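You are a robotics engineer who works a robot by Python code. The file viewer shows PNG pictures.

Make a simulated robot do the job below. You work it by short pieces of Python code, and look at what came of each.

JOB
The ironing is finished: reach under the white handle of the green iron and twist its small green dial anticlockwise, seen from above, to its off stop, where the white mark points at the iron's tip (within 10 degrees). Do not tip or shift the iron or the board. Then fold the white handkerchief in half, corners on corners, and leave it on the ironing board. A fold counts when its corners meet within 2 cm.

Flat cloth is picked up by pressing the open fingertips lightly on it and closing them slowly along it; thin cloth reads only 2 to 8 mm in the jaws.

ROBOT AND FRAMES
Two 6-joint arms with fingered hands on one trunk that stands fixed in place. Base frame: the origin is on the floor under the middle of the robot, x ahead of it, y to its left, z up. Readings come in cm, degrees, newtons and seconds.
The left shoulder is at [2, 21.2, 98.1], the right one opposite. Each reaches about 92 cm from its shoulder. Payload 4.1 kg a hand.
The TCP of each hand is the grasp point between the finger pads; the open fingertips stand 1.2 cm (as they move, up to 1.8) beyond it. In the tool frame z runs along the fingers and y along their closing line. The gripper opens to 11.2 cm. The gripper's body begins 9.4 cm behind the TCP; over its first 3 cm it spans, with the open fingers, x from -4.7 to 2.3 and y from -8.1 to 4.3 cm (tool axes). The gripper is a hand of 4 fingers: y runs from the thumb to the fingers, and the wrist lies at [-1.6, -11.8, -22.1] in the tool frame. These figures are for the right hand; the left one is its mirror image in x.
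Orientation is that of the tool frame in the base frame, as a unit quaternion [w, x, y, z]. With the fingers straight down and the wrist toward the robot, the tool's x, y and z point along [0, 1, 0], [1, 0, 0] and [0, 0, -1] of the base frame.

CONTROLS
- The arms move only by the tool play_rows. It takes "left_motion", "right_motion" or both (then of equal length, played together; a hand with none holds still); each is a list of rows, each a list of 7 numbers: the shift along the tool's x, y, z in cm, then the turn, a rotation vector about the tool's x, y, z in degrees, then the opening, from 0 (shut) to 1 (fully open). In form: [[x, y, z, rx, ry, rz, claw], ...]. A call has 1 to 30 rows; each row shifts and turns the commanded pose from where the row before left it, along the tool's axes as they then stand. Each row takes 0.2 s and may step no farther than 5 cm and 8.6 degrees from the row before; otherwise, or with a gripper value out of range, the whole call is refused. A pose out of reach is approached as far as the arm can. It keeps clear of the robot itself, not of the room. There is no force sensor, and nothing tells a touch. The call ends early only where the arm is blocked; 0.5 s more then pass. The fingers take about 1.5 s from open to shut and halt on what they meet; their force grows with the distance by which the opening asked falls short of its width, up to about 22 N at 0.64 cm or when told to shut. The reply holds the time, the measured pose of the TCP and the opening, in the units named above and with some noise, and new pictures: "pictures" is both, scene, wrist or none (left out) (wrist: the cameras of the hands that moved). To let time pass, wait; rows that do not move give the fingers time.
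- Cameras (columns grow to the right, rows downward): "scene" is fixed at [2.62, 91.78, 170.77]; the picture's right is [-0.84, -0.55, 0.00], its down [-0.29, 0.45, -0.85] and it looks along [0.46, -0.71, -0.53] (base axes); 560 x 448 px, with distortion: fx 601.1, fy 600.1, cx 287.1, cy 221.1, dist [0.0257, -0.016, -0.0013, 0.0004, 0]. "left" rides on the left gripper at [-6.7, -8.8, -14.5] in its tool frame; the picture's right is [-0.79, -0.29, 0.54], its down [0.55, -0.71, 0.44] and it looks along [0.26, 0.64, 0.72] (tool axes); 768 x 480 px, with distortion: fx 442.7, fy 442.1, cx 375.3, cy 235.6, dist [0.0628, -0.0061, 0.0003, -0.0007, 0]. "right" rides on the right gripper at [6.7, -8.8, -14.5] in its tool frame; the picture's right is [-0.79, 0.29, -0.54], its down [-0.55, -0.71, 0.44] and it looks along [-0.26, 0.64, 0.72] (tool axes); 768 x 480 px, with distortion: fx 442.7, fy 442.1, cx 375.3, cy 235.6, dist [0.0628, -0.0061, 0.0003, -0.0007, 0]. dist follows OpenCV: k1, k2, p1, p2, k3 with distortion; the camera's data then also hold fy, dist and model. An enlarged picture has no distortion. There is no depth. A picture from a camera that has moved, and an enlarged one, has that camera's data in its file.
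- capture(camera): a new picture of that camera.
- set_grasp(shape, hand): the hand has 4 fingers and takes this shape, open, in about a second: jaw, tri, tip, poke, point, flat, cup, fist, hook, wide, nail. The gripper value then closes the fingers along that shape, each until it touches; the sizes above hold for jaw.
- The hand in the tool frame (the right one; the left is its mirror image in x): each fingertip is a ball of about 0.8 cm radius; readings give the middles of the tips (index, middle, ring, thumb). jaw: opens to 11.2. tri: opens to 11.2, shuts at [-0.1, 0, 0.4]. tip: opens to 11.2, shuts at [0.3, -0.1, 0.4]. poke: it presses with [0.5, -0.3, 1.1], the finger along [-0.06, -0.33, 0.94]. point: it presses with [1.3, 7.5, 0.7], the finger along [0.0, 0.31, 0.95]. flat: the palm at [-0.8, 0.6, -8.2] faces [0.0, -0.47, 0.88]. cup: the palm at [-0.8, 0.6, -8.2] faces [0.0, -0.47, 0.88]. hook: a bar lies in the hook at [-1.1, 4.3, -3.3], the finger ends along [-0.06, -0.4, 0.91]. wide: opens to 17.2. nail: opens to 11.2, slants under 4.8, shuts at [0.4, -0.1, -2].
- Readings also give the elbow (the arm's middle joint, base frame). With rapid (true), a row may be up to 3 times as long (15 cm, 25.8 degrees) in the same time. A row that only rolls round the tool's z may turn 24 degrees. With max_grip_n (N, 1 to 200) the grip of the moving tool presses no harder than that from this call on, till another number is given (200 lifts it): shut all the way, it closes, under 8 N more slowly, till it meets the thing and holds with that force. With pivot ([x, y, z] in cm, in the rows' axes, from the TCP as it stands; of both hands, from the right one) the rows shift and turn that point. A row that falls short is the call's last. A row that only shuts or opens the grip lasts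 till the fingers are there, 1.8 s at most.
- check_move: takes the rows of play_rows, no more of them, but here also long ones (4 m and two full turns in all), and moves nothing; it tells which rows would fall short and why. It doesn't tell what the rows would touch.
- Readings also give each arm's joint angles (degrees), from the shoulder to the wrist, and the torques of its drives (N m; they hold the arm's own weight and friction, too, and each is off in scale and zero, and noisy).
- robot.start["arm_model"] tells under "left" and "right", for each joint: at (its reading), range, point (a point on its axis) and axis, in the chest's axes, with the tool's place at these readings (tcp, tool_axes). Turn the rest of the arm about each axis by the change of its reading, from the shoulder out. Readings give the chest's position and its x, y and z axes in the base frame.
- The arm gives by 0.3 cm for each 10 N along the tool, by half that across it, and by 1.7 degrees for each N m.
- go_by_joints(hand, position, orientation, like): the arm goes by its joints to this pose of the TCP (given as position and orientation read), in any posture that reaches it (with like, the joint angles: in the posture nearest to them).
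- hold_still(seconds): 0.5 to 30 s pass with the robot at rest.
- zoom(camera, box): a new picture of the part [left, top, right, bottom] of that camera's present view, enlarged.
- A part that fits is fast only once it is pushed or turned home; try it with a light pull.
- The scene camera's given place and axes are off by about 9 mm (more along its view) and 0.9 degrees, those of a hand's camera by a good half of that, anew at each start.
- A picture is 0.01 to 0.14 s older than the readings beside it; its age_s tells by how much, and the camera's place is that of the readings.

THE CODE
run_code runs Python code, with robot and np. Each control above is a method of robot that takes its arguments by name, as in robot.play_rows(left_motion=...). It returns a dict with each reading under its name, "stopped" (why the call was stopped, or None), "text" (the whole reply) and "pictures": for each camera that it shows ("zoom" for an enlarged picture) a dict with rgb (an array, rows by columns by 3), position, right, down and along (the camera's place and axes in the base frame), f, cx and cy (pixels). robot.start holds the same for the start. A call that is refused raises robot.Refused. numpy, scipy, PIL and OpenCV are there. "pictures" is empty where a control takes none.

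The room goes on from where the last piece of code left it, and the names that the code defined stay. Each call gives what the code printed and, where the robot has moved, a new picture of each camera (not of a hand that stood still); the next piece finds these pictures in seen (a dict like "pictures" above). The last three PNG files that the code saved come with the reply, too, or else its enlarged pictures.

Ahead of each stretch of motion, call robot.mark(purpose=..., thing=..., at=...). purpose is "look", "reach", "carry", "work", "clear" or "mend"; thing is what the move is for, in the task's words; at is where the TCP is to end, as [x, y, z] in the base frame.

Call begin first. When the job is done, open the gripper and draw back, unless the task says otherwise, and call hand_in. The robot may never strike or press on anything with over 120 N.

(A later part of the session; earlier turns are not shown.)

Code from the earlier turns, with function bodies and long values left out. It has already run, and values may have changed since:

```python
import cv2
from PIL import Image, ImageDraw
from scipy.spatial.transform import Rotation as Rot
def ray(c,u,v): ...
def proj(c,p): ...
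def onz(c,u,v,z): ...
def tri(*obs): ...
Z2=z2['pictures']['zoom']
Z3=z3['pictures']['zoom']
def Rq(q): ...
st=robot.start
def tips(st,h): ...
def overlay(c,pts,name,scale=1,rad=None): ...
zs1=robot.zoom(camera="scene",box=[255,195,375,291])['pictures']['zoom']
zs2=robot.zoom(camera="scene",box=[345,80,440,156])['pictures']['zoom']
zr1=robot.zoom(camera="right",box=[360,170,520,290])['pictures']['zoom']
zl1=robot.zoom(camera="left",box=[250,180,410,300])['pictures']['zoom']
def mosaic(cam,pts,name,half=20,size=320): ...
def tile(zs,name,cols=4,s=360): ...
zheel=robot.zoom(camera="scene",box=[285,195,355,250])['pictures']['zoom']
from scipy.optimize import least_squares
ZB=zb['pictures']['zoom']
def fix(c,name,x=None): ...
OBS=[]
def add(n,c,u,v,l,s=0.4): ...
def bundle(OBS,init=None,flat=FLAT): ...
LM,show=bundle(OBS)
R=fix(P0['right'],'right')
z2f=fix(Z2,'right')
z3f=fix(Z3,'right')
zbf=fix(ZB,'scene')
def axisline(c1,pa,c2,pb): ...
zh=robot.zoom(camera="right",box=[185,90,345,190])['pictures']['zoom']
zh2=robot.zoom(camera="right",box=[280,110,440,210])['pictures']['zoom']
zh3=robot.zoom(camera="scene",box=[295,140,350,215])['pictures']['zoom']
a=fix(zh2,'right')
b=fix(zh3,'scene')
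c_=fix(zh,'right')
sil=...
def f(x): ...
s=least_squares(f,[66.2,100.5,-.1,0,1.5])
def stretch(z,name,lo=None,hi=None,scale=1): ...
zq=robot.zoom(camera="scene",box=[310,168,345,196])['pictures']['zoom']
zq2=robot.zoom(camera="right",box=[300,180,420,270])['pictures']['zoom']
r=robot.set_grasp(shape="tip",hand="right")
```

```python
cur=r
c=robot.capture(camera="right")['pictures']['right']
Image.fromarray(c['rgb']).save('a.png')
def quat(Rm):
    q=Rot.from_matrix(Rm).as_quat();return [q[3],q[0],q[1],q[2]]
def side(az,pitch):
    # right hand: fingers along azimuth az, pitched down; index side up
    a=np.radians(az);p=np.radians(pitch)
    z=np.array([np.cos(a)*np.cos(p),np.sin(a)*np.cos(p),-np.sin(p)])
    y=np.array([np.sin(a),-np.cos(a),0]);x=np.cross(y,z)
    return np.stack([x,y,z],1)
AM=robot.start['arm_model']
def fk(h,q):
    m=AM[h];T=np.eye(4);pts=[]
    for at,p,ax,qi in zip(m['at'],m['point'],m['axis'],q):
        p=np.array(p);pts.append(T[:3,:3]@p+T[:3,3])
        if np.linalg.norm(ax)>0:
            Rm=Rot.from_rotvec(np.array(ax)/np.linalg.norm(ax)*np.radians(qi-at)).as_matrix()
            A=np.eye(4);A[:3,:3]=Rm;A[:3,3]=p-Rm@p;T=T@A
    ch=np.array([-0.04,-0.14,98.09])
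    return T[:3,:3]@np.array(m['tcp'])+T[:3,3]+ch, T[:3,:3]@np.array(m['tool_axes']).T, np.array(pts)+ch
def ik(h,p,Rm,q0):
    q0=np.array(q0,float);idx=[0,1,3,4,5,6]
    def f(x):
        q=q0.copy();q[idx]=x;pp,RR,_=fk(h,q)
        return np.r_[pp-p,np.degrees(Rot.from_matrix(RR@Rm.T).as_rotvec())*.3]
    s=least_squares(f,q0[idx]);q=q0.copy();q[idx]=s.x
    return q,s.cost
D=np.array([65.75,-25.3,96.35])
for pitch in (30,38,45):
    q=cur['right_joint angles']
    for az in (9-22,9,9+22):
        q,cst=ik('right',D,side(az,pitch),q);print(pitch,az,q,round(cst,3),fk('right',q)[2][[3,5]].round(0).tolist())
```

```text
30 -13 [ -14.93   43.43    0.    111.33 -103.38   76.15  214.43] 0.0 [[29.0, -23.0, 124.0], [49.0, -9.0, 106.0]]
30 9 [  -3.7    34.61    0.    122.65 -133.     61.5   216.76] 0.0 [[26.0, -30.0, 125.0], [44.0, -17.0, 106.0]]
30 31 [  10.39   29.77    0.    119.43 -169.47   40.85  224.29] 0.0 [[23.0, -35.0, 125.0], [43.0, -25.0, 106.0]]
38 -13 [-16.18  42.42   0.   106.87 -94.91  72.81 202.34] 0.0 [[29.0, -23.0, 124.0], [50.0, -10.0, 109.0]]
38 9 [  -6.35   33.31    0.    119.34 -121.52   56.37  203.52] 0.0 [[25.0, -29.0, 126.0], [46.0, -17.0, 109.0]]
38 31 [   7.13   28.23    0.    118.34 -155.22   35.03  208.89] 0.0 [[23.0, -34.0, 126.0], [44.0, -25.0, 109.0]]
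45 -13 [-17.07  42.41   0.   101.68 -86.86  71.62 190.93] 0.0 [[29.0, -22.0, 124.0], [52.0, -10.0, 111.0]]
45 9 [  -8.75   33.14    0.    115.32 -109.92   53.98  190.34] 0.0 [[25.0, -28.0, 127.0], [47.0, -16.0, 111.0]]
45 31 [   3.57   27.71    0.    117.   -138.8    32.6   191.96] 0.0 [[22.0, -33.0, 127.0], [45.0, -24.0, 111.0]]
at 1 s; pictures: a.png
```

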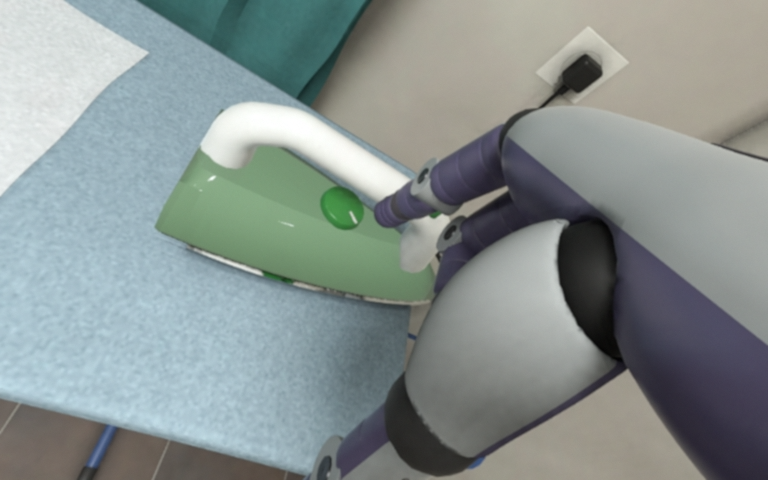

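```python
def totool(st,h,p): return (np.array(p)-st[h+'_position'])@Rq(st[h+'_orientation'])
def on_toolx(c,u,v,st,h,x):
    o,r=ray(c,u,v);Rm=Rq(st[h+'_orientation']);o=(o-st[h+'_position'])@Rm;r=r@Rm
    return o+r*(x-o[0])/r[0]
a=fix(zs1,'scene');b=fix(zs2,'scene');l=fix(zl1,'left');rr=fix(zr1,'right')
for n,uv,x in [('ring mcp',(160,100),3.3),('ring pip cap',(75,184),4.3),('ring dip',(84,245),3.3),('idx pip cap',(175,152),-0.1),('idx dip',(166,194),-1.1),('th mcp',(412,198),0),('th ip cap',(415,305),1.0),('th base',(400,125),0)]:
    print(n,on_toolx(a,*uv,st,'left',x))
for n,uv,x in [('idx mcp',(203,185),1.2),('idx pip cap',(147,303),2.2),('th cmc',(365,185),0),('th mcp',(395,308),0)]:
    print(n,on_toolx(b,*uv,st,'right',x))
print('R idx pip cap',totool(st,'right',tri((b,147,303),(R,424,176))[0]))
print('R idx mcp',totool(st,'right',tri((b,203,185),(R,530,145))[0]))
print('R th mcp',totool(st,'right',tri((b,395,308),(R,440,415))[0]))
print('R th cmc',totool(st,'right',tri((b,365,185),(R,570,295))[0]))
print('handle front',onz(R,420,255,94.5))
# distance of the front post from the dial, from the scene picture, on the iron's centre plane
ax=np.array([np.sin(np.radians(9)),-np.cos(np.radians(9)),0]);nx=np.array([np.cos(np.radians(9)),np.sin(np.radians(9)),0])
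def oncentre(c,u,v,off=0):
    o,r=ray(c,u,v);p=o+r*(((D-o)@nx+off)/(r@nx));return np.array([(p-D)@ax,p[2]])
cf=fix(c,'right')
print('front post inner',[oncentre(cf,u,v) for u,v in [(402,238),(412,222)]])
print('rear post inner',[oncentre(fix(zh,'right'),u,v) for u,v in [(312,349),(345,270),(440,272),(520,290)]])
zfp=robot.zoom(camera="right",box=[340,160,480,280])['pictures']['zoom']
```

```text
ring mcp [ 3.3   3.25 -8.71]
ring pip cap [ 4.3   6.04 -4.83]
ring dip [ 3.3   6.36 -1.52]
idx pip cap [-0.1   4.74 -4.18]
idx dip [-1.1   5.72 -1.42]
th mcp [ 0.   -4.72 -5.84]
th ip cap [ 1.   -5.6  -2.35]
th base [ 0.   -4.09 -8.55]
idx mcp [ 1.2   3.32 -8.92]
idx pip cap [ 2.2   4.73 -4.09]
th cmc [ 0.   -2.6  -9.88]
th mcp [ 0.   -4.38 -5.37]
R idx pip cap [ 1.98  4.78 -3.92]
R idx mcp [ 0.93  3.4  -8.59]
R th mcp [ 0.1  -4.44 -5.41]
R th cmc [  0.91  -3.03 -10.08]
handle front [ 67.75 -34.68  94.5 ]
front post inner [array([ 6.33, 96.06]), array([ 5.6 , 98.58])]
rear post inner [array([-8.44, 95.33]), array([-8.65, 97.47]), array([-7.38, 98.52]), array([-6.19, 99.07])]
at 1 s; pictures: 033_zoom.png
```

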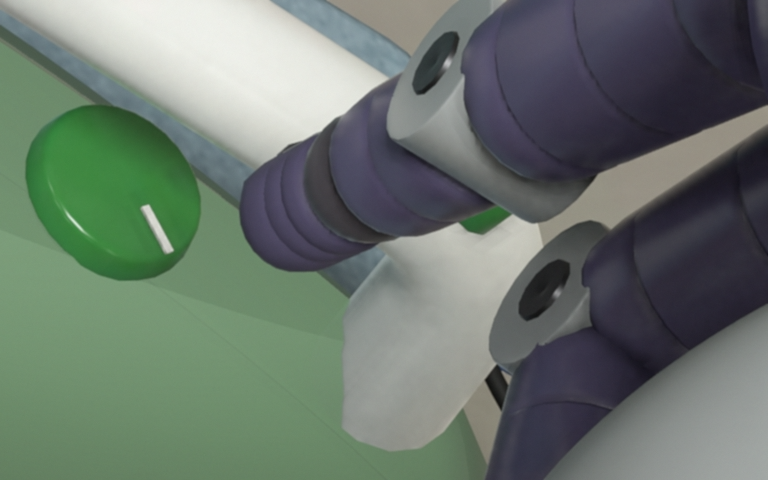

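```python
def iron(p): p=np.array(p)-D; return np.array([p@ax,p@nx,p[2]+D[2]])
def on_s(c,u,v,s0):
    o,r=ray(c,u,v);return iron(o+r*((s0-(o-D)@ax)/(r@ax)))
print('heel',iron(LM['heel']))
s0=iron(LM['heel'])[0]
for uv in [(107,282),(130,232),(153,195),(193,131),(233,58)]:
    print(uv,on_s(z2f,*uv,s0))
print('scene heel',[on_s(fix(zheel,'scene'),*uv,s0) for uv in [(326,327),(321,235),(308,211),(120,278)]])
print('top near',[iron(onz(z2f,u/1.5,v/1.5,95.5)) for u,v in [(295,256),(450,325),(600,385),(730,432),(855,470)]])
print('top far',[iron(onz(z2f,u/1.5,v/1.5,95.5)) for u,v in [(510,192),(660,290),(780,375),(860,440)]])
print('bottom near',[iron(onz(z2f,u/1.5,v/1.5,89.35)) for u,v in [(250,470),(450,543),(600,585),(750,620),(900,637),(945,630)]])
print('far silhouette')
for u,v in [(525,193),(600,240),(680,292),(770,357),(850,420)]:
    print([iron(onz(z2f,u/1.5,v/1.5,z)) for z in (94.5,93.5,92)])
zc2=robot.zoom(camera="scene",box=[365,95,425,145])['pictures']['zoom']
zc3=robot.zoom(camera="right",box=[400,170,560,310])['pictures']['zoom']
overlay(fix(zc2,'scene'),tips(cur,'right'),'a.png',rad=.8)
overlay(fix(zc3,'right'),tips(cur,'right'),'b.png',rad=.8)
```

```text
heel [-12.48  -5.58  89.35]
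(107, 282) [-12.48  -4.96  88.26]
(130, 232) [-12.48  -4.25  91.59]
(153, 195) [-12.48  -1.66  90.94]
(193, 131) [-12.48   3.71  89.49]
(233, 58) [-12.48   7.66  91.17]
scene heel [array([-12.48,  -5.66,  89.3 ]), array([-12.48,  -5.36,  92.52]), array([-12.48,  -4.92,  93.25]), array([-12.48,   1.01,  89.23])]
top near [array([-11.28,  -2.85,  95.5 ]), array([-6.99, -2.56, 95.5 ]), array([-2.47, -2.02, 95.5 ]), array([ 1.82, -1.33, 95.5 ]), array([ 6.36, -0.33, 95.5 ])]
top far [array([-6.93,  2.93, 95.5 ]), array([-1.6 ,  2.41, 95.5 ]), array([ 3.05,  1.72, 95.5 ]), array([ 6.37,  0.91, 95.5 ])]
bottom near [array([-9.76, -5.77, 89.35]), array([-3.72, -5.29, 89.35]), array([ 1.25, -4.47, 89.35]), array([ 6.77, -3.29, 89.35]), array([12.95, -1.25, 89.35]), array([14.94, -0.07, 89.35])]
far silhouette
[array([-6.39,  4.16, 94.5 ]), array([-6.26,  5.13, 93.5 ]), array([-6.06,  6.57, 92.  ])]
[array([-3.67,  3.98, 94.5 ]), array([-3.45,  4.94, 93.5 ]), array([-3.12,  6.38, 92.  ])]
[array([-0.63,  3.71, 94.5 ]), array([-0.3 ,  4.65, 93.5 ]), array([ 0.18,  6.08, 92.  ])]
[array([ 3.02,  3.12, 94.5 ]), array([ 3.46,  4.05, 93.5 ]), array([ 4.14,  5.44, 92.  ])]
[array([ 6.43,  2.37, 94.5 ]), array([ 6.99,  3.27, 93.5 ]), array([ 7.84,  4.63, 92.  ])]
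at 1 s; pictures: a.png, b.png
```

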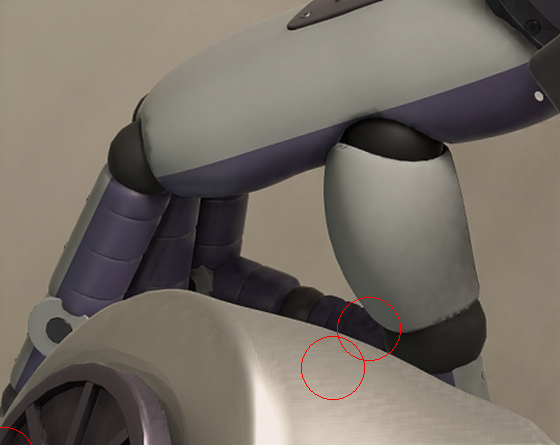

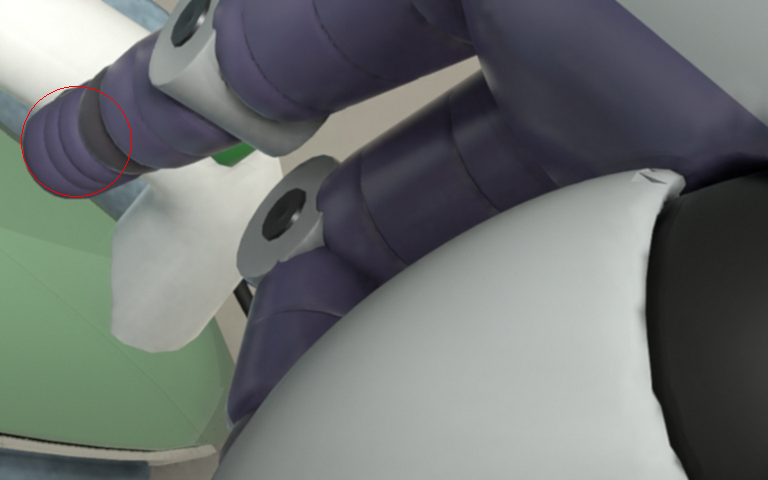

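```python
b=fix(zc2,'scene');rr=fix(zc3,'right')
print('ring pip',on_toolx(b,202,280,cur,'right',-2.2),'ring dip',on_toolx(b,300,302,cur,'right',-2.9),'mid pip',on_toolx(rr,283,214,cur,'right',-0.1))
Ws=lambda s: np.interp(s,[-12.5,-9.8,-3.7,1.25,6.8,13,15],[5.6,5.75,5.3,4.5,3.3,1.25,0])
Ts=lambda s: np.interp(s,[-11.3,-7,-2.5,1.8,6.4,9],[3,2.75,2.25,1.6,0.6,0])
from scipy.spatial import cKDTree
body=[]
for s_ in np.arange(-12.4,13,.15):
    for w in np.arange(0,Ws(s_),.1):
        body.append([s_,-w,min(95.55,95.55-(w-Ts(s_)-.35)*1.05)])
    zt=body[-1][2]
    for z in np.arange(88.2,zt,.15): body.append([s_,-Ws(s_),z])
bodyT=cKDTree(body)
hp=np.array([[-10.2,0,95],[-10,0,98.3],[-8,0,100.2],[-6,0,101.1],[0,0,100.9],[5,0,100.55],[7.2,0,99.6],[7.9,0,97.5],[8,0,94]])
hl=np.concatenate([np.linspace(hp[i],hp[i+1],30) for i in range(len(hp)-1)]);handT=cKDTree(hl)
def chain(pts,rs,n=8):
    return np.concatenate([np.linspace(np.r_[pts[i],rs[i]],np.r_[pts[i+1],rs[i+1]],n) for i in range(len(pts)-1)])
def handmodel(w):
    yt=w/2+.8;xi=np.interp(yt,[.8,6.3],[.7,1.24])
    idx=chain([[xi,yt,.4],[xi+.05,yt+.2,-1.4],[1.0,yt*.55+1.7,-4.1],[1.1,3.35,-8.7]],[.8,.85,1.05,1.2])
    th=chain([[0,-yt,.25],[0,-yt*.8-.8,-2.4],[0,-yt*.5-1.7,-5.5],[.5,-2.8,-10]],[.8,1.05,1.25,1.6])
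    cu=np.concatenate([chain([[-2.69,-1.72,-3.8],[-2.9,.1,-4.3],[-3.2,2.7,-4.8],[-3.3,3.25,-8.7]],[.8,.85,1.05,1.2]),chain([[-1.1,-1.5,-3.27],[-1.1,.3,-3.6],[-1.1,3.1,-4.1]],[.8,.85,1.05])])
    return idx,th,cu
def pinchR(psi,pitch,w=3.8):
    i,t,_=handmodel(w);a=i[0,:3];b=t[0,:3]
    y=(a-b)/np.linalg.norm(a-b);z=np.array([0,0,1.])-y*y[2];z/=np.linalg.norm(z);F=np.stack([np.cross(y,z),y,z],1)
    return side(9+psi,pitch)@F.T,(a+b)/2
def clear(Rm,tcp,w):
    out=[]
    for k,part in enumerate(handmodel(w)):
        p=np.array([iron(tcp+Rm@q[:3]) for q in part])
        out.append(round(float((handT.query(p)[0]-1.48-part[:,3]).min()),2))
        if k==2: out.append(round(float((bodyT.query(p)[0]-part[:,3]).min()),2))
    return out
for pitch in (22,26,30,34):
    for psi in (-30,-25,-20,0,20,25):
        Rm,c0=pinchR(psi,pitch)
        print(pitch,psi,'idx,thumb,curl-handle,curl-body',clear(Rm,D-Rm@c0,3.8),'open',clear(Rm,D-Rm@c0,5.4)[:2])
```

```text
ring pip [-2.2   2.73 -4.21] ring dip [-2.9   0.29 -3.95] mid pip [-0.1   3.47 -3.38]
22 -30 idx,thumb,curl-handle,curl-body [2.27, 0.94, 2.81, -0.71] open [2.44, 0.74]
22 -25 idx,thumb,curl-handle,curl-body [2.18, 1.12, 2.95, -0.56] open [2.32, 0.94]
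22 -20 idx,thumb,curl-handle,curl-body [2.09, 1.28, 3.09, -0.28] open [2.2, 1.11]
22 0 idx,thumb,curl-handle,curl-body [1.68, 1.81, 3.56, 0.62] open [1.68, 1.72]
22 20 idx,thumb,curl-handle,curl-body [1.09, 2.23, 2.73, 0.98] open [0.96, 2.25]
22 25 idx,thumb,curl-handle,curl-body [0.9, 2.32, 2.24, 0.78] open [0.7, 2.37]
26 -30 idx,thumb,curl-handle,curl-body [2.21, 0.64, 2.58, -0.58] open [2.41, 0.44]
26 -25 idx,thumb,curl-handle,curl-body [2.11, 0.85, 2.72, -0.28] open [2.28, 0.66]
26 -20 idx,thumb,curl-handle,curl-body [2.01, 1.04, 2.86, -0.0] open [2.15, 0.87]
26 0 idx,thumb,curl-handle,curl-body [1.53, 1.65, 3.35, 0.9] open [1.54, 1.56]
26 20 idx,thumb,curl-handle,curl-body [0.86, 2.12, 2.73, 1.24] open [0.75, 2.15]
26 25 idx,thumb,curl-handle,curl-body [0.65, 2.22, 2.24, 1.01] open [0.47, 2.28]
30 -30 idx,thumb,curl-handle,curl-body [2.13, 0.34, 2.33, -0.3] open [2.36, 0.13]
30 -25 idx,thumb,curl-handle,curl-body [2.03, 0.58, 2.48, -0.02] open [2.22, 0.38]
30 -20 idx,thumb,curl-handle,curl-body [1.91, 0.79, 2.62, 0.26] open [2.07, 0.61]
30 0 idx,thumb,curl-handle,curl-body [1.37, 1.47, 3.14, 1.1] open [1.39, 1.38]
30 20 idx,thumb,curl-handle,curl-body [0.62, 1.99, 2.71, 1.46] open [0.53, 2.03]
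30 25 idx,thumb,curl-handle,curl-body [0.39, 2.09, 2.22, 1.23] open [0.22, 2.18]
34 -30 idx,thumb,curl-handle,curl-body [2.03, 0.03, 2.09, 0.01] open [2.28, -0.19]
34 -25 idx,thumb,curl-handle,curl-body [1.92, 0.29, 2.24, 0.22] open [2.13, 0.08]
34 -20 idx,thumb,curl-handle,curl-body [1.79, 0.52, 2.39, 0.5] open [1.97, 0.34]
34 0 idx,thumb,curl-handle,curl-body [1.19, 1.28, 2.91, 1.28] open [1.21, 1.2]
34 20 idx,thumb,curl-handle,curl-body [0.37, 1.84, 2.47, 1.64] open [0.29, 1.9]
34 25 idx,thumb,curl-handle,curl-body [0.12, 1.95, 2.11, 1.43] open [-0.02, 2.05]
at 1 s; pictures: none, as the robot has not moved
```

```python
Rg,c0=pinchR(-19,32)
Dg=np.array([65.75,-25.3,96.45])
tcp_g=Dg-Rg@c0
pre=tcp_g-Rg[:,2]*10
print(tcp_g,pre,quat(Rg))
qpre,cst=ik('right',pre,Rg,[-15,40,0,110,75,-70,25]);print(qpre,cst)
for psi,pit in [(-19,32),(4,30),(27,27)]:
    Rm,_=pinchR(psi,pit);print(ik('right',Dg-Rm@c0,Rm,qpre))
q0=np.array(cur['right_joint angles'])
keys=np.array([[1.2,6.3,.4],[0,-6.4,.2],[-3,2,-4],[6.7,-8.8,-14.5]])
for t in np.linspace(0,1,11):
    p,Rm,pts=fk('right',q0+(qpre-q0)*t)
    print(round(t,1),p.round(1),Rm[:,2],(p+keys@Rm.T).round(0).tolist())
def rows_to(p0,R0,poses):
    rows=[]
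    for p,Rm,g in poses:
        rows.append([*map(float,R0.T@(p-p0)),*map(float,np.degrees(Rot.from_matrix(R0.T@Rm).as_rotvec())),float(g)])
        p0,R0=p,Rm
    return rows
ck=robot.check_move(right_motion=rows_to(np.array(cur['right_position']),Rq(cur['right_orientation']),[(pre,Rg,.5)]))
print(ck['text'])
```

```text
[ 65.27 -25.13  96.25] [ 56.97 -23.39 101.55] [np.float64(0.0148458253258853), np.float64(0.861018262947967), np.float64(-0.15332220937480068), np.float64(0.4846849001700885)]
[-23.73  32.28   0.    97.11  95.83 -76.67  11.63] 1.6773485384451196e-18
(array([-16.63,  44.21,   0.  ,  82.31,  92.39, -71.29,   8.24]), np.float64(8.849304355993671e-24))
(array([-11.73,  34.67,   0.  ,  99.29,  73.45, -49.96,  12.95]), np.float64(1.784793084822608e-19))
(array([ -3.76,  29.49,   0.  , 108.29,  38.92, -30.29,  30.6 ]), np.float64(3.2783258807656455e-24))
0.0 [ 48.8 -25.9 109.7] [ 0.  0. -1.] [[55.0, -25.0, 109.0], [42.0, -26.0, 109.0], [51.0, -29.0, 114.0], [40.0, -19.0, 124.0]]
0.1 [ 51.4 -18.9 109.6] [ 0.06  0.27 -0.96] [[58.0, -18.0, 110.0], [45.0, -19.0, 109.0], [53.0, -23.0, 113.0], [41.0, -17.0, 125.0]]
0.2 [ 54.2 -13.4 110.9] [ 0.15  0.5  -0.85] [[60.0, -12.0, 112.0], [48.0, -13.0, 110.0], [56.0, -18.0, 113.0], [43.0, -15.0, 125.0]]
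0.3 [ 57.2  -9.9 113.1] [ 0.26  0.67 -0.7 ] [[63.0, -10.0, 115.0], [51.0, -9.0, 112.0], [58.0, -15.0, 114.0], [45.0, -13.0, 126.0]]
0.4 [ 60.3  -8.5 115.1] [ 0.4   0.75 -0.52] [[66.0, -10.0, 117.0], [55.0, -6.0, 113.0], [61.0, -14.0, 115.0], [46.0, -13.0, 126.0]]
0.5 [ 63.2  -9.3 116.2] [ 0.56  0.75 -0.37] [[69.0, -12.0, 118.0], [58.0, -6.0, 115.0], [63.0, -15.0, 115.0], [48.0, -13.0, 126.0]]
0.6 [ 65.3 -11.7 115.7] [ 0.71  0.65 -0.26] [[70.0, -16.0, 118.0], [61.0, -7.0, 115.0], [64.0, -17.0, 114.0], [50.0, -13.0, 125.0]]
0.7 [ 66.1 -15.1 113.7] [ 0.85  0.48 -0.22] [[70.0, -20.0, 115.0], [63.0, -9.0, 114.0], [63.0, -19.0, 112.0], [51.0, -14.0, 123.0]]
0.8 [ 65.1 -18.6 110.2] [ 0.93  0.27 -0.27] [[67.0, -25.0, 111.0], [64.0, -12.0, 111.0], [61.0, -22.0, 108.0], [51.0, -14.0, 121.0]]
0.9 [ 62.  -21.6 105.9] [ 0.93  0.04 -0.38] [[63.0, -28.0, 106.0], [62.0, -15.0, 107.0], [57.0, -23.0, 104.0], [51.0, -14.0, 119.0]]
1.0 [ 57.  -23.4 101.5] [ 0.83 -0.17 -0.53] [[56.0, -30.0, 102.0], [59.0, -17.0, 102.0], [52.0, -24.0, 101.0], [51.0, -14.0, 116.0]]
right hand would fall short: row 1 (row 1: joint 6 at its end (1 is at the shoulder); short by 4.6 cm and 46.0 degrees; another posture of the arm reaches the last pose)
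right fingertips at the last pose, as now bent (base frame): [[56.1, -29.7, 101.4], [54.1, -21.1, 102.4], [53.0, -20.3, 101.4], [58.9, -17.3, 102.1]]
at 1 s; pictures: scene
```

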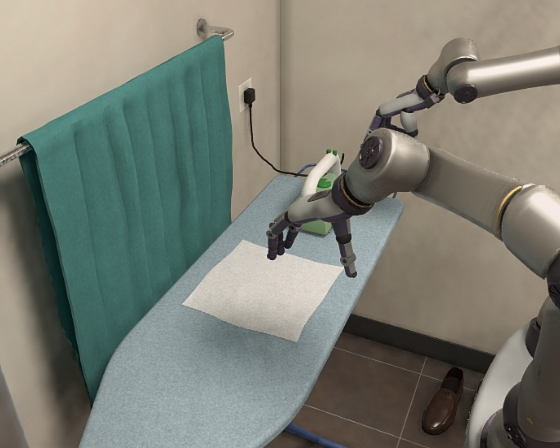

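```python
pre=tcp_g-Rg[:,2]*18+[0,0,0.5]
qpre,cst=ik('right',pre,Rg,qpre);print(pre,qpre,cst)
m=99
for t in np.linspace(0,1,41):
    p,Rm,pts=fk('right',q0+(qpre-q0)*t)
    k=np.array([iron(x) for x in p+keys@Rm.T]);m=min(m,handT.query(k)[0].min())
print('least distance to handle axis',m)
if m>7:
    robot.mark(purpose="reach",thing="green dial of the iron",at=[float(v) for v in tcp_g])
    cur=robot.go_by_joints(hand="right",position=[float(v) for v in pre],orientation=[float(v) for v in quat(Rg)],like=[float(v) for v in qpre])
    print(cur['text'])
```

```text
[ 50.32 -22.   106.29] [-30.97  22.99   0.   104.71 100.5  -82.51  10.75] 3.4221094007187884e-26
least distance to handle axis 12.121648191164414
time_s: 4.5
left_position: [40.93, 21.82, 111.8]
left_orientation: [0.0, 0.708, 0.707, 0.0]
left_width: 11.18
left_shape: jaw
left_fingertips: [[-1.1, 6.29, 0.46], [1.09, 6.39, 0.44], [3.3, 6.44, -0.02], [-0.02, -6.35, 0.17]]
left_joint angles: [-29.5, -6.3, 0.0, 118.0, -44.0, 50.2, 46.3]
left_joint torques: [-2.55, -3.4, -0.71, -7.36, -1.45, -0.87, 0.11]
left_elbow: [1.56, 34.36, 133.28]
right_position: [50.15, -21.99, 106.38]
right_orientation: [0.014, 0.86, -0.153, 0.487]
right_width: 11.17
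right_shape: tip
right_fingertips: [[1.24, 6.27, 0.41], [-1.08, -1.6, -3.49], [-2.7, -2.07, -4.6], [0.01, -6.41, 0.21]]
right_joint angles: [-31.0, 22.7, 0.0, 105.1, 100.3, -82.4, 11.2]
right_joint torques: [-4.54, -10.03, -0.47, -5.32, -1.01, -0.62, 0.07]
right_elbow: [17.22, -23.8, 132.12]
chest position: [-0.05, -0.14, 98.09]
chest axes: [[1.0, 0.0, 0.0001], [0.0, 1.0, 0.0001], [-0.0001, -0.0001, 1.0]]
at 5 s; pictures: scene, right
```

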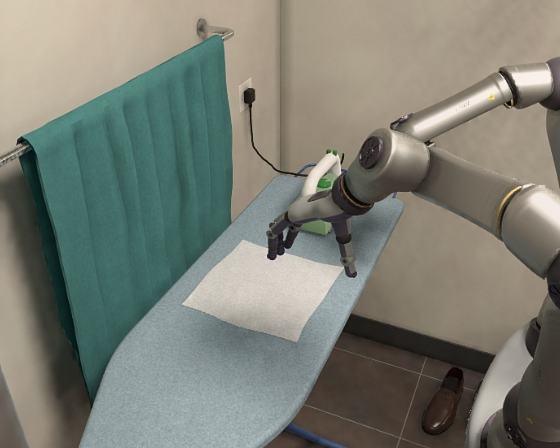

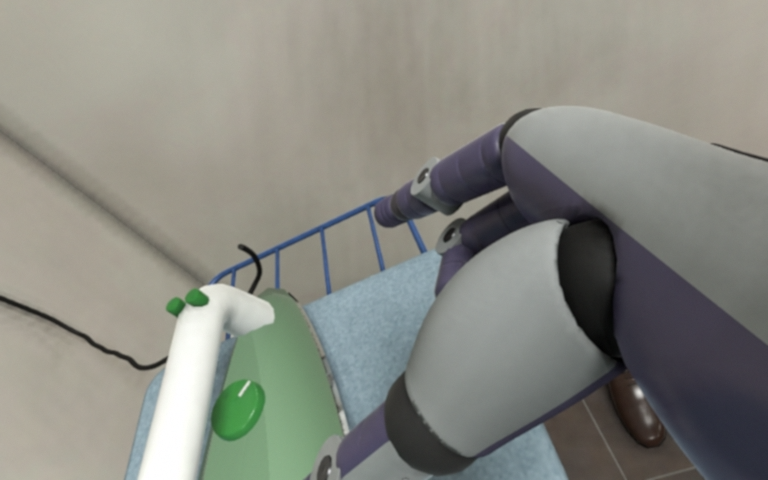

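```python
za1=robot.zoom(camera="right",box=[180,365,300,455])['pictures']['zoom']
za2=robot.zoom(camera="right",box=[150,260,350,400])['pictures']['zoom']
f=fix(za1,'right')
print(proj(f,[LM['mi'],LM['mo']]))
def circ(c,r,z,n=36):
    th=np.linspace(0,2*np.pi,n,endpoint=False);return np.stack([c[0]+r*np.cos(th),c[1]+r*np.sin(th),0*th+z],1)
overlay(f,np.r_[circ(D,1.92,96.3),circ(D,1.92,95.5),[LM['mi'],LM['mo']]],'a.png')
stretch(za2,'b.png',60,180)
```

```text
[[364.41 158.72]
 [419.12  82.76]]
at 5 s; pictures: a.png, b.png
```

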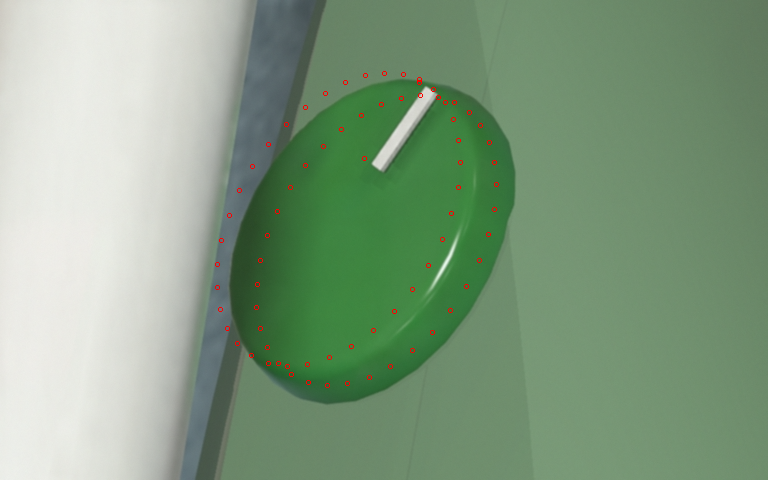

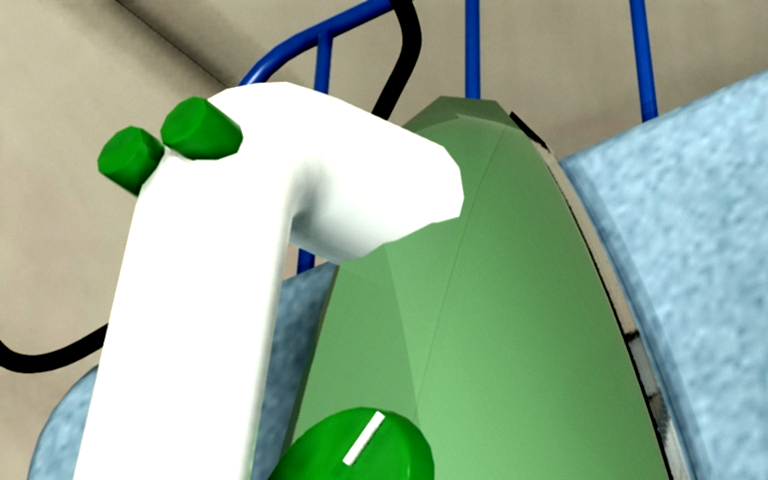

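```python
add('right',za1,377,168,'mi');add('right',za1,431,91,'mo')
add('right',za2,127,152,'b1',.8);add('right',za2,189,122,'b2',.8);add('scene',ZB,271,61,'b1',.6);add('scene',ZB,310,69,'b2',.6)
LM,show=bundle(OBS)
CMD={'right':[pre.copy(),Rg.copy(),1.0],'left':[np.array(cur['left_position']),Rq(cur['left_orientation']),1.0]}
def smooth(t): return t*t*(3-2*t)
def seg(h,p,Rm,g,n,ease=True,start=None):
    p0,R0,g0=start or CMD[h];rv=Rot.from_matrix(R0.T@Rm).as_rotvec();out=[]
    for i in range(1,n+1):
        t=i/n;t=(0.5*smooth(t)+0.5*t) if ease else t
        out.append((p0+(np.array(p)-p0)*t,R0@Rot.from_rotvec(rv*t).as_matrix(),g0+(g-g0)*t))
    return out
def play(right=None,left=None,**kw):
    global cur
    a={}
    for h,ps in (('right',right),('left',left)):
        if ps: a[h+'_motion']=rows_to(CMD[h][0],CMD[h][1],ps)
    cur=robot.play_rows(**a,**kw)
    for h,ps in (('right',right),('left',left)):
        if ps:
            CMD[h]=[np.array(ps[-1][0]),ps[-1][1].copy(),ps[-1][2]]
            e=np.array(cur[h+'_position'])-CMD[h][0]
            er=np.degrees(Rot.from_matrix(Rq(cur[h+'_orientation'])@CMD[h][1].T).as_rotvec())
            print(h,'pos',cur[h+'_position'],'err',e,er,'w',cur[h+'_width'],'\n tips',cur[h+'_fingertips'],'\n q',cur[h+'_joint angles'],'tq',cur[h+'_joint torques'])
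    print('stopped',cur['stopped'],'t',cur['time_s'])
    return cur
play(right=seg('right',tcp_g-Rg[:,2]*6,Rg,5.6/11.2,8))
print(tips(cur,'right'))
```

```text
cost 15.24161617946655 {'scene': array([ 0.34, -0.2 ,  0.41, -0.93,  0.6 ,  0.04]), 'left': array([-0.55, -0.61,  1.12,  0.21, -0.35, -0.14]), 'right': array([ 0.2 , -0.13, -0.34,  0.04, -0.25, -0.02])} z 88.30597155822554 0.20051698452687466
FL [71.38 23.15 88.38] [0.2  0.12 0.21]
FR [74.73 -2.75 88.27] [0.2  0.13 0.21]
NL [45.72 19.41 88.27] [0.12 0.09 0.19]
NR [49.21 -6.35 88.31] [0.24 0.37 0.25]
b1 [ 67.52 -30.64 102.34] [0.35 0.3  0.3 ]
b2 [ 65.88 -30.85 102.39] [0.35 0.33 0.32]
heel [ 58.25 -13.68  89.3 ] [0.14 0.08 0.23]
mi [ 65.43 -25.85  96.28] [0.17 0.11 0.22]
mo [ 64.74 -26.79  96.28] [0.16 0.12 0.22]
s1 [102.41 -39.98 109.08] [0.47 0.37 0.28]
s2 [103.73 -47.89 109.03] [0.52 0.46 0.3 ]
s3 [102.38 -39.94 101.07] [0.49 0.38 0.33]
right pos [60.43, -24.04, 99.44] err [0.14 0.05 0.01] [-0.02 -0.28 -0.09] w 5.92 
 tips [[0.9, 3.43, 0.47], [-1.08, -1.6, -3.49], [-2.72, -2.22, -4.51], [0.03, -3.79, 0.29]] 
 q [-20.7, 36.9, 0.0, 91.9, 93.9, -74.3, 11.1] tq [-6.41, -14.99, -0.41, -5.41, -1.0, -0.64, 0.1]
stopped None t 6.6
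[[ 60.29 -27.61  99.52]
 [ 57.45 -21.63 100.56]
 [ 55.99 -20.45  99.8 ]
 [ 61.74 -20.49  99.78]]
at 7 s; pictures: scene, right
```

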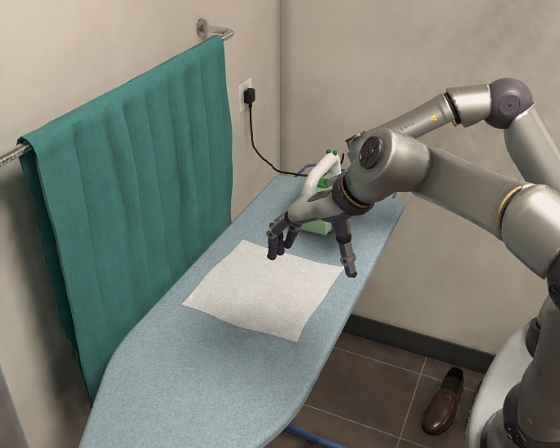

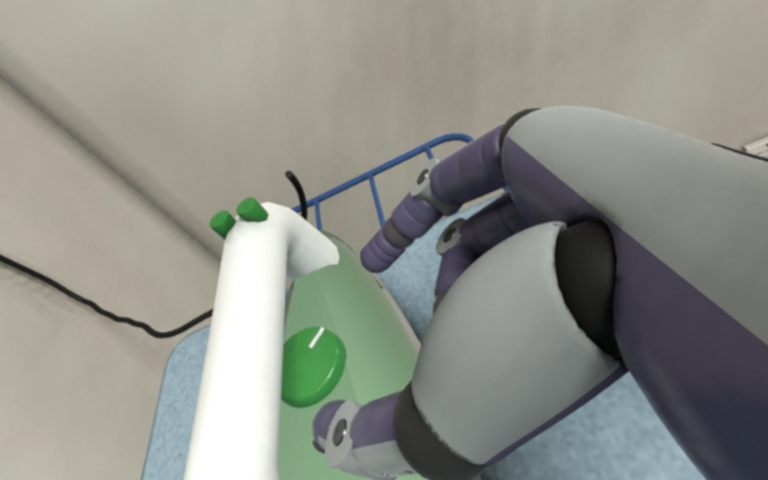

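```python
stB=cur
zb1=robot.zoom(camera="right",box=[255,310,415,410])['pictures']['zoom']
zb2=robot.zoom(camera="right",box=[200,170,440,320])['pictures']['zoom']
zb3=robot.zoom(camera="right",box=[280,380,440,480])['pictures']['zoom']
f=fix(zb1,'right')
print(proj(f,[LM['mi'],LM['mo']]))
cen=np.array([65.8,-25.22])
overlay(f,np.r_[circ(cen,1.92,96.18),circ(cen,1.92,95.4),[LM['mi'],LM['mo']]],'a.png')
overlay(fix(zb2,'right'),tips(cur,'right'),'b.png',rad=.8)
overlay(fix(zb3,'right'),tips(cur,'right'),'c.png',rad=.8)
```

```text
[[259.49 182.36]
 [320.22  92.18]]
at 7 s; pictures: a.png, b.png, c.png
```

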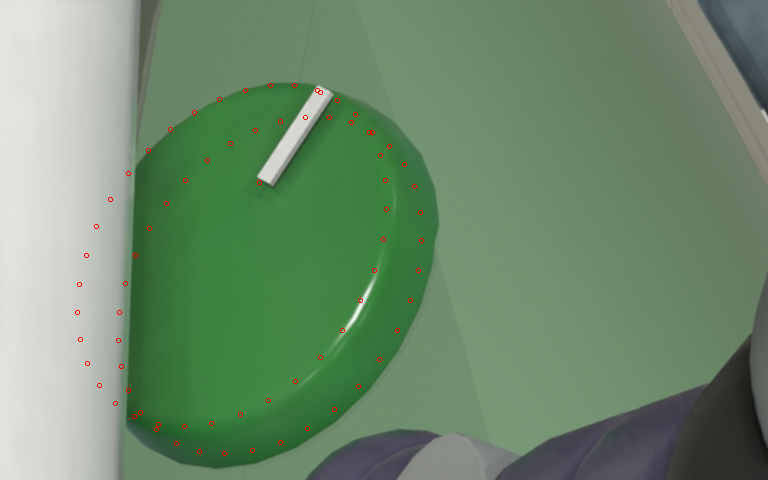

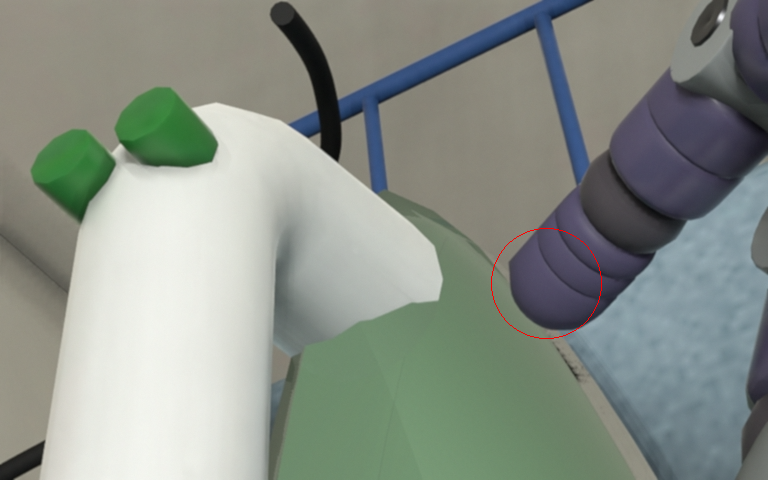

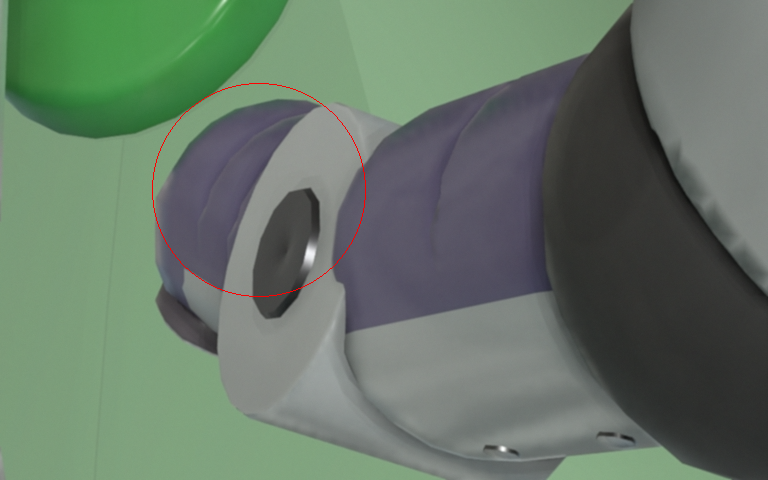

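```python
add('right',zb1,265,181,'mi');add('right',zb1,325,90,'mo')
add('right',zb2,65,156,'b1',.8);add('right',zb2,149,113,'b2',.8)
tb=tips(stB,'right')
add('right',zb2,561,276,tb[0],1.5);add('right',zb3,259,204,tb[3],2.5)
LM,show=bundle(OBS)
def dialmask(z):
    im=z['rgb'].astype(float);m=((im[...,1]-im[...,0])/(im[...,1]+1)>0.33)&(im[...,1]-im[...,2]>15)
    m=cv2.morphologyEx(m.astype('uint8'),cv2.MORPH_CLOSE,np.ones((25,25),'uint8'))
    cs,_=cv2.findContours(m,cv2.RETR_EXTERNAL,cv2.CHAIN_APPROX_NONE);return max(cs,key=cv2.contourArea)[:,0]
views=[]
for z,xmin in ((Z3,0),(za1,0),(zb1,150)):
    c=dialmask(z);c=c[c[:,0]>xmin][::12];views.append((fix(z,'right'),c))
def fd(x):
    r=[]
    pts=np.r_[circ(x[:2],x[2]-.08,x[3],90),circ(x[:2],x[2],x[3]-.12,90),circ(x[:2],x[2],x[4],90)]
    for c,con in views:
        h=cv2.convexHull(proj(c,pts).astype('float32'))
        r+=[cv2.pointPolygonTest(h,(float(u),float(v)),True)*442/c['f'] for u,v in con]
    return np.array(r)
s=least_squares(fd,[65.8,-25.25,1.95,96.2,95.4],diff_step=1e-4,loss='soft_l1');print(s.x,np.std(s.fun))
DIAL=s.x
print('mark az',np.degrees(np.arctan2(*(LM['mo']-LM['mi'])[1::-1])),np.degrees(np.arctan2(*(LM['mo'][:2]-DIAL[:2])[::-1])))
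D=np.array([DIAL[0],DIAL[1],96.35])
print('buttons',iron(LM['b1']),iron(LM['b2']))
f=fix(zb2,'right');fa=fix(za2,'right');fp=fix(zfp,'right')
print('post base inner',iron(tri((f,362,322),(fa,385,245),(fp,343,340))[0]),tri((f,362,322),(fa,385,245),(fp,343,340))[1])
print('post base near',iron(tri((f,438,299),(fa,460,215),(fp,343,430))[0]))
print('inner corner',oncentre(f,280,245),oncentre(fa,297,200),oncentre(fp,388,255))
print('handle underside from Z',[oncentre(f,u,v) for u,v in [(275,270),(268,470)]])
```

```text
cost 22.589813456423848 {'scene': array([ 0.22, -0.2 ,  0.38, -0.92,  0.66,  0.01]), 'left': array([-0.57, -0.6 ,  1.08,  0.22, -0.3 , -0.13]), 'right': array([ 0.13, -0.09, -0.25,  0.09, -0.17, -0.03])} z 88.30498831649865 0.16968180794860654
FL [71.36 23.12 88.38] [0.19 0.12 0.18]
FR [74.72 -2.8  88.27] [0.17 0.11 0.15]
NL [45.7  19.38 88.27] [0.11 0.08 0.17]
NR [49.18 -6.41 88.3 ] [0.24 0.37 0.23]
b1 [ 67.36 -30.54 102.5 ] [0.2  0.21 0.18]
b2 [ 65.73 -30.74 102.56] [0.17 0.21 0.18]
heel [ 58.24 -13.72  89.33] [0.12 0.07 0.2 ]
mi [ 65.35 -25.83  96.35] [0.09 0.08 0.12]
mo [ 64.67 -26.76  96.35] [0.08 0.08 0.12]
s1 [102.31 -39.94 109.11] [0.36 0.28 0.17]
s2 [103.6  -47.83 109.07] [0.4  0.35 0.18]
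s3 [102.26 -39.9  101.13] [0.37 0.29 0.2 ]
[ 65.79 -25.24   2.06  96.08  95.47] 0.5003158592724629
mark az -126.15292621474907 -126.37514242071657
buttons [  5.48   0.72 102.5 ] [  5.43  -0.92 102.56]
post base inner [ 6.33 -0.69 95.63] [0.02, 0.01, 0.03]
post base near [ 7.77 -1.63 93.88]
inner corner [ 7.38 97.38] [ 6.53 98.03] [ 5.68 98.16]
handle underside from Z [array([ 6.55, 97.58]), array([ 1.73, 97.93])]
at 7 s; pictures: none, as the robot has not moved
```

```python
a=fix(zh2,'right');b=fix(zh3,'scene');f=fix(zb2,'right');f1=fix(zb1,'right');fa=fix(za2,'right')
sil=[(a,200,52),(a,400,181),(a,620,326),(a,130,226),(a,300,338),(a,465,440),(b,230,166),(b,290,97),(b,275,220),(b,320,175),(f,70,290),(f,43,470),(f,274,300),(f,268,470),(f1,141,10),(f1,125,470),(fa,125,250),(fa,77,470),(fa,284,260),(fa,252,470)]
def fh(x):
    p=np.array([x[0],-25.24,x[1]]);d=np.array([x[2],1,x[3]]);d/=np.linalg.norm(d);r=[]
    for c,u,v in sil:
        o,ry=ray(c,u,v);n=np.cross(ry,d);n/=np.linalg.norm(n);r.append(abs((p-o)@n)-x[4])
    return r
s=least_squares(fh,[65.8,100.7,-.15,0.05,1.5]);print(s.x,s.fun,np.degrees(np.arctan(-s.x[2])))
hz=s.x[1];sl=s.x[3]
hp=np.array([[-10.2,0,95],[-10,0,98.3],[-8,0,100.2],[-6,0,hz+6*sl],[0,0,hz],[5.5,0,hz-5.5*sl],[7.0,0,99.3],[7.6,0,97.5],[7.7,0,94]])
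hl=np.concatenate([np.linspace(hp[i],hp[i+1],30) for i in range(len(hp)-1)]);handT=cKDTree(hl)
def handmodel(w):
    yt=w/2+.75;xi=np.interp(yt,[.8,3.43,6.3],[.6,.9,1.24])
    idx=chain([[xi,yt,.45],[xi+.05,yt*.6+4.7*.4,-1.4],[1.05,4.7,-4.0],[1.1,3.35,-8.7]],[.8,.85,1.05,1.2])
    th=chain([[0,-yt,.3],[0,-yt*.55-4.45*.45,-2.3],[0,-4.45,-5.4],[.5,-2.8,-10]],[.8,1.05,1.25,1.6])
    cu=np.concatenate([chain([[-2.72,-2.2,-4.5],[-2.9,-.2,-4.3],[-3.2,2.7,-4.4],[-3.3,3.25,-8.7]],[.8,.85,1.05,1.2]),chain([[-1.1,-1.6,-3.5],[-1.1,.3,-3.5],[-1.1,3.3,-3.6]],[.8,.85,1.05])])
    return idx,th,cu
for pitch in (20,24,28,32):
    for psi in (-30,-25,-20,0,15,20,25):
        Rm,c0=pinchR(psi,pitch,4.0)
        print(pitch,psi,'idx,thumb,curl-handle,curl-body',clear(Rm,D-Rm@c0,4.0),'open',clear(Rm,D-Rm@c0,5.2)[:2])
```

```text
[ 65.59 100.96  -0.14   0.04   1.48] [-0.02  0.01 -0.   -0.11  0.    0.02 -0.09  0.09 -0.04  0.1   0.06  0.01
  0.01 -0.01 -0.   -0.04  0.02 -0.07  0.04  0.03] 8.02849105812474
20 -30 idx,thumb,curl-handle,curl-body [2.45, 0.34, 2.97, -0.58] open [2.55, 0.34]
20 -25 idx,thumb,curl-handle,curl-body [2.38, 0.82, 3.12, -0.24] open [2.46, 0.78]
20 -20 idx,thumb,curl-handle,curl-body [2.3, 1.23, 3.27, 0.08] open [2.33, 1.18]
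20 0 idx,thumb,curl-handle,curl-body [1.95, 1.89, 3.79, 0.92] open [1.77, 1.85]
20 15 idx,thumb,curl-handle,curl-body [0.84, 2.24, 2.58, 0.65] open [0.74, 2.24]
20 20 idx,thumb,curl-handle,curl-body [0.36, 2.34, 2.12, 0.46] open [0.31, 2.36]
20 25 idx,thumb,curl-handle,curl-body [-0.15, 2.43, 1.66, 0.23] open [-0.15, 2.47]
24 -30 idx,thumb,curl-handle,curl-body [2.43, 0.04, 2.72, -0.29] open [2.54, 0.04]
24 -25 idx,thumb,curl-handle,curl-body [2.35, 0.53, 2.88, 0.05] open [2.43, 0.5]
24 -20 idx,thumb,curl-handle,curl-body [2.26, 0.97, 3.03, 0.37] open [2.32, 0.91]
24 0 idx,thumb,curl-handle,curl-body [1.82, 1.73, 3.57, 1.11] open [1.73, 1.69]
24 15 idx,thumb,curl-handle,curl-body [0.73, 2.14, 2.59, 0.91] open [0.65, 2.14]
24 20 idx,thumb,curl-handle,curl-body [0.25, 2.25, 2.12, 0.7] open [0.21, 2.27]
24 25 idx,thumb,curl-handle,curl-body [-0.27, 2.36, 1.66, 0.46] open [-0.27, 2.4]
28 -30 idx,thumb,curl-handle,curl-body [2.4, -0.26, 2.47, -0.0] open [2.51, -0.26]
28 -25 idx,thumb,curl-handle,curl-body [2.3, 0.23, 2.63, 0.33] open [2.39, 0.21]
28 -20 idx,thumb,curl-handle,curl-body [2.2, 0.67, 2.79, 0.66] open [2.26, 0.63]
28 0 idx,thumb,curl-handle,curl-body [1.66, 1.55, 3.34, 1.27] open [1.64, 1.51]
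28 15 idx,thumb,curl-handle,curl-body [0.6, 2.01, 2.58, 1.12] open [0.54, 2.02]
28 20 idx,thumb,curl-handle,curl-body [0.12, 2.14, 2.11, 0.91] open [0.09, 2.17]
28 25 idx,thumb,curl-handle,curl-body [-0.38, 2.26, 1.65, 0.67] open [-0.38, 2.31]
32 -30 idx,thumb,curl-handle,curl-body [2.35, -0.56, 2.21, 0.32] open [2.46, -0.56]
32 -25 idx,thumb,curl-handle,curl-body [2.24, -0.07, 2.37, 0.6] open [2.32, -0.09]
32 -20 idx,thumb,curl-handle,curl-body [2.12, 0.37, 2.54, 0.92] open [2.18, 0.33]
32 0 idx,thumb,curl-handle,curl-body [1.48, 1.36, 3.11, 1.45] open [1.46, 1.32]
32 15 idx,thumb,curl-handle,curl-body [0.4, 1.87, 2.56, 1.32] open [0.37, 1.88]
32 20 idx,thumb,curl-handle,curl-body [-0.07, 2.01, 2.1, 1.11] open [-0.07, 2.05]
32 25 idx,thumb,curl-handle,curl-body [-0.54, 2.14, 1.64, 0.87] open [-0.54, 2.2]
at 7 s; pictures: none, as the robot has not moved
```

```python
DC=np.array([65.77,-25.24,96.3])
def pinchpose(psi,pitch,dz=0,c=None):
    Rm,c0=pinchR(psi,pitch,4.0);c0=c0+[0,-0.12,0]
    return (DC if c is None else c)+[0,0,dz]-Rm@c0,Rm
p,Rm=pinchpose(-25,27,0.22)
p=p-np.array([0.1,0.04,0])
path=seg('right',p,Rm,5.2/11.2,8)
for pp,RR,g in path: print(clear(RR,pp,5.6))
play(right=path)
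print(tips(cur,'right'))
zc_=robot.zoom(camera="right",box=[250,180,510,440])['pictures']['zoom']
zs_=robot.zoom(camera="scene",box=[295,140,365,210])['pictures']['zoom']
```

```text
[3.6, 1.25, 5.2, 5.76]
[3.22, 0.96, 4.69, 5.08]
[2.84, 0.78, 4.12, 4.28]
[2.53, 0.65, 3.59, 3.41]
[2.33, 0.53, 3.15, 2.56]
[2.27, 0.45, 2.86, 1.73]
[2.32, 0.41, 2.71, 1.02]
[2.32, 0.35, 2.67, 0.52]
right pos [65.13, -25.28, 96.17] err [-0.02 -0.1  -0.14] [-0.03 -0.01 -0.03] w 5.27 
 tips [[0.85, 3.32, 0.54], [-1.08, -1.6, -3.49], [-2.7, -2.12, -4.49], [-0.01, -3.5, 0.28]] 
 q [-17.7, 47.5, 0.0, 80.5, 90.3, -77.1, 15.6] tq [-7.77, -17.83, -0.63, -5.1, -0.99, -0.8, 0.07]
stopped None t 8.7
[[ 64.72 -28.72  96.28]
 [ 62.33 -22.56  96.99]
 [ 61.04 -21.38  96.07]
 [ 66.63 -22.12  96.45]]
at 9 s; pictures: scene, right, 048_zoom.png, 049_zoom.png
```

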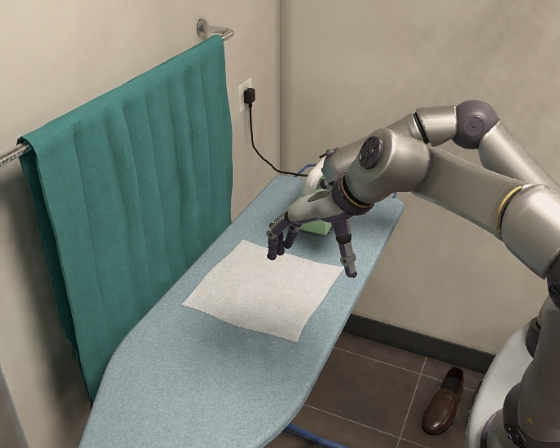

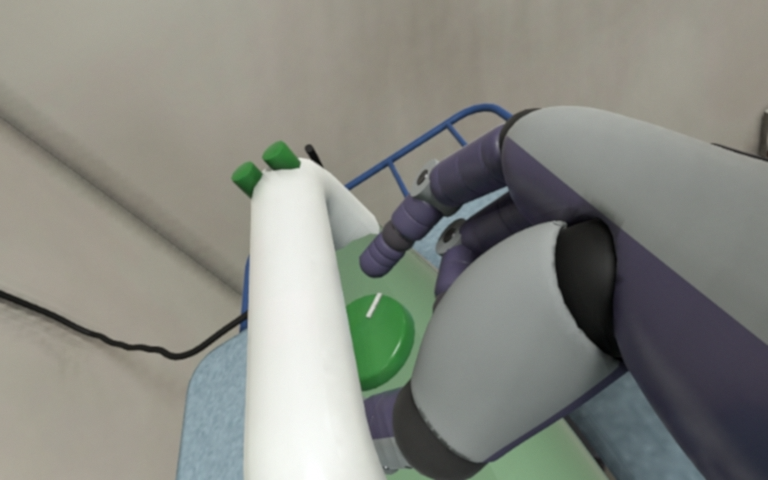

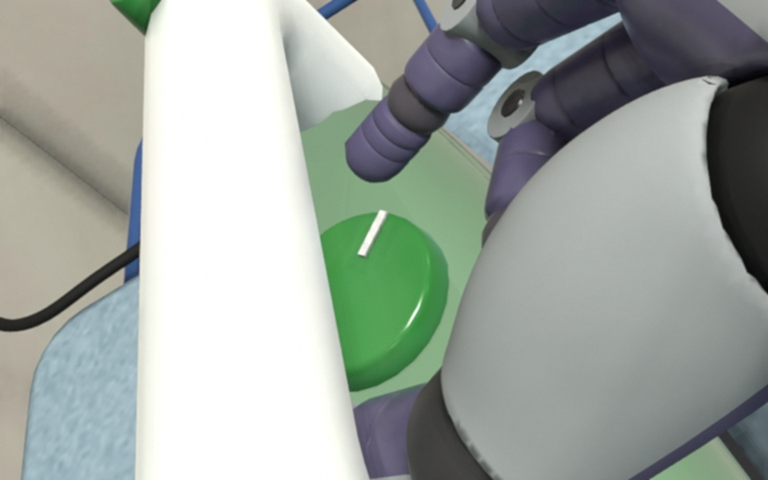

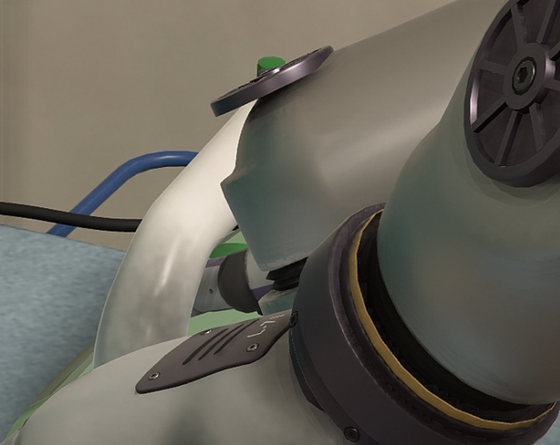

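```python
stC=cur
zc1=robot.zoom(camera="right",box=[310,225,470,405])['pictures']['zoom']
f=fix(zc1,'right')
print(proj(f,[LM['mi'],LM['mo']]))
overlay(f,np.r_[circ(DIAL,2.0,96.15),circ(DIAL,2.03,95.47),[LM['mi'],LM['mo']]],'a.png',scale=1.5)
overlay(f,tips(cur,'right'),'b.png',rad=.8)
print(proj(fix(zc_,'right'),[LM['b2'],LM['mi'],LM['mo']]))
```

```text
[[327.59 255.94]
 [359.66 193.05]]
[[192.01 -48.96]
 [363.37 261.35]
 [385.62 217.72]]
at 9 s; pictures: a.png, b.png
```

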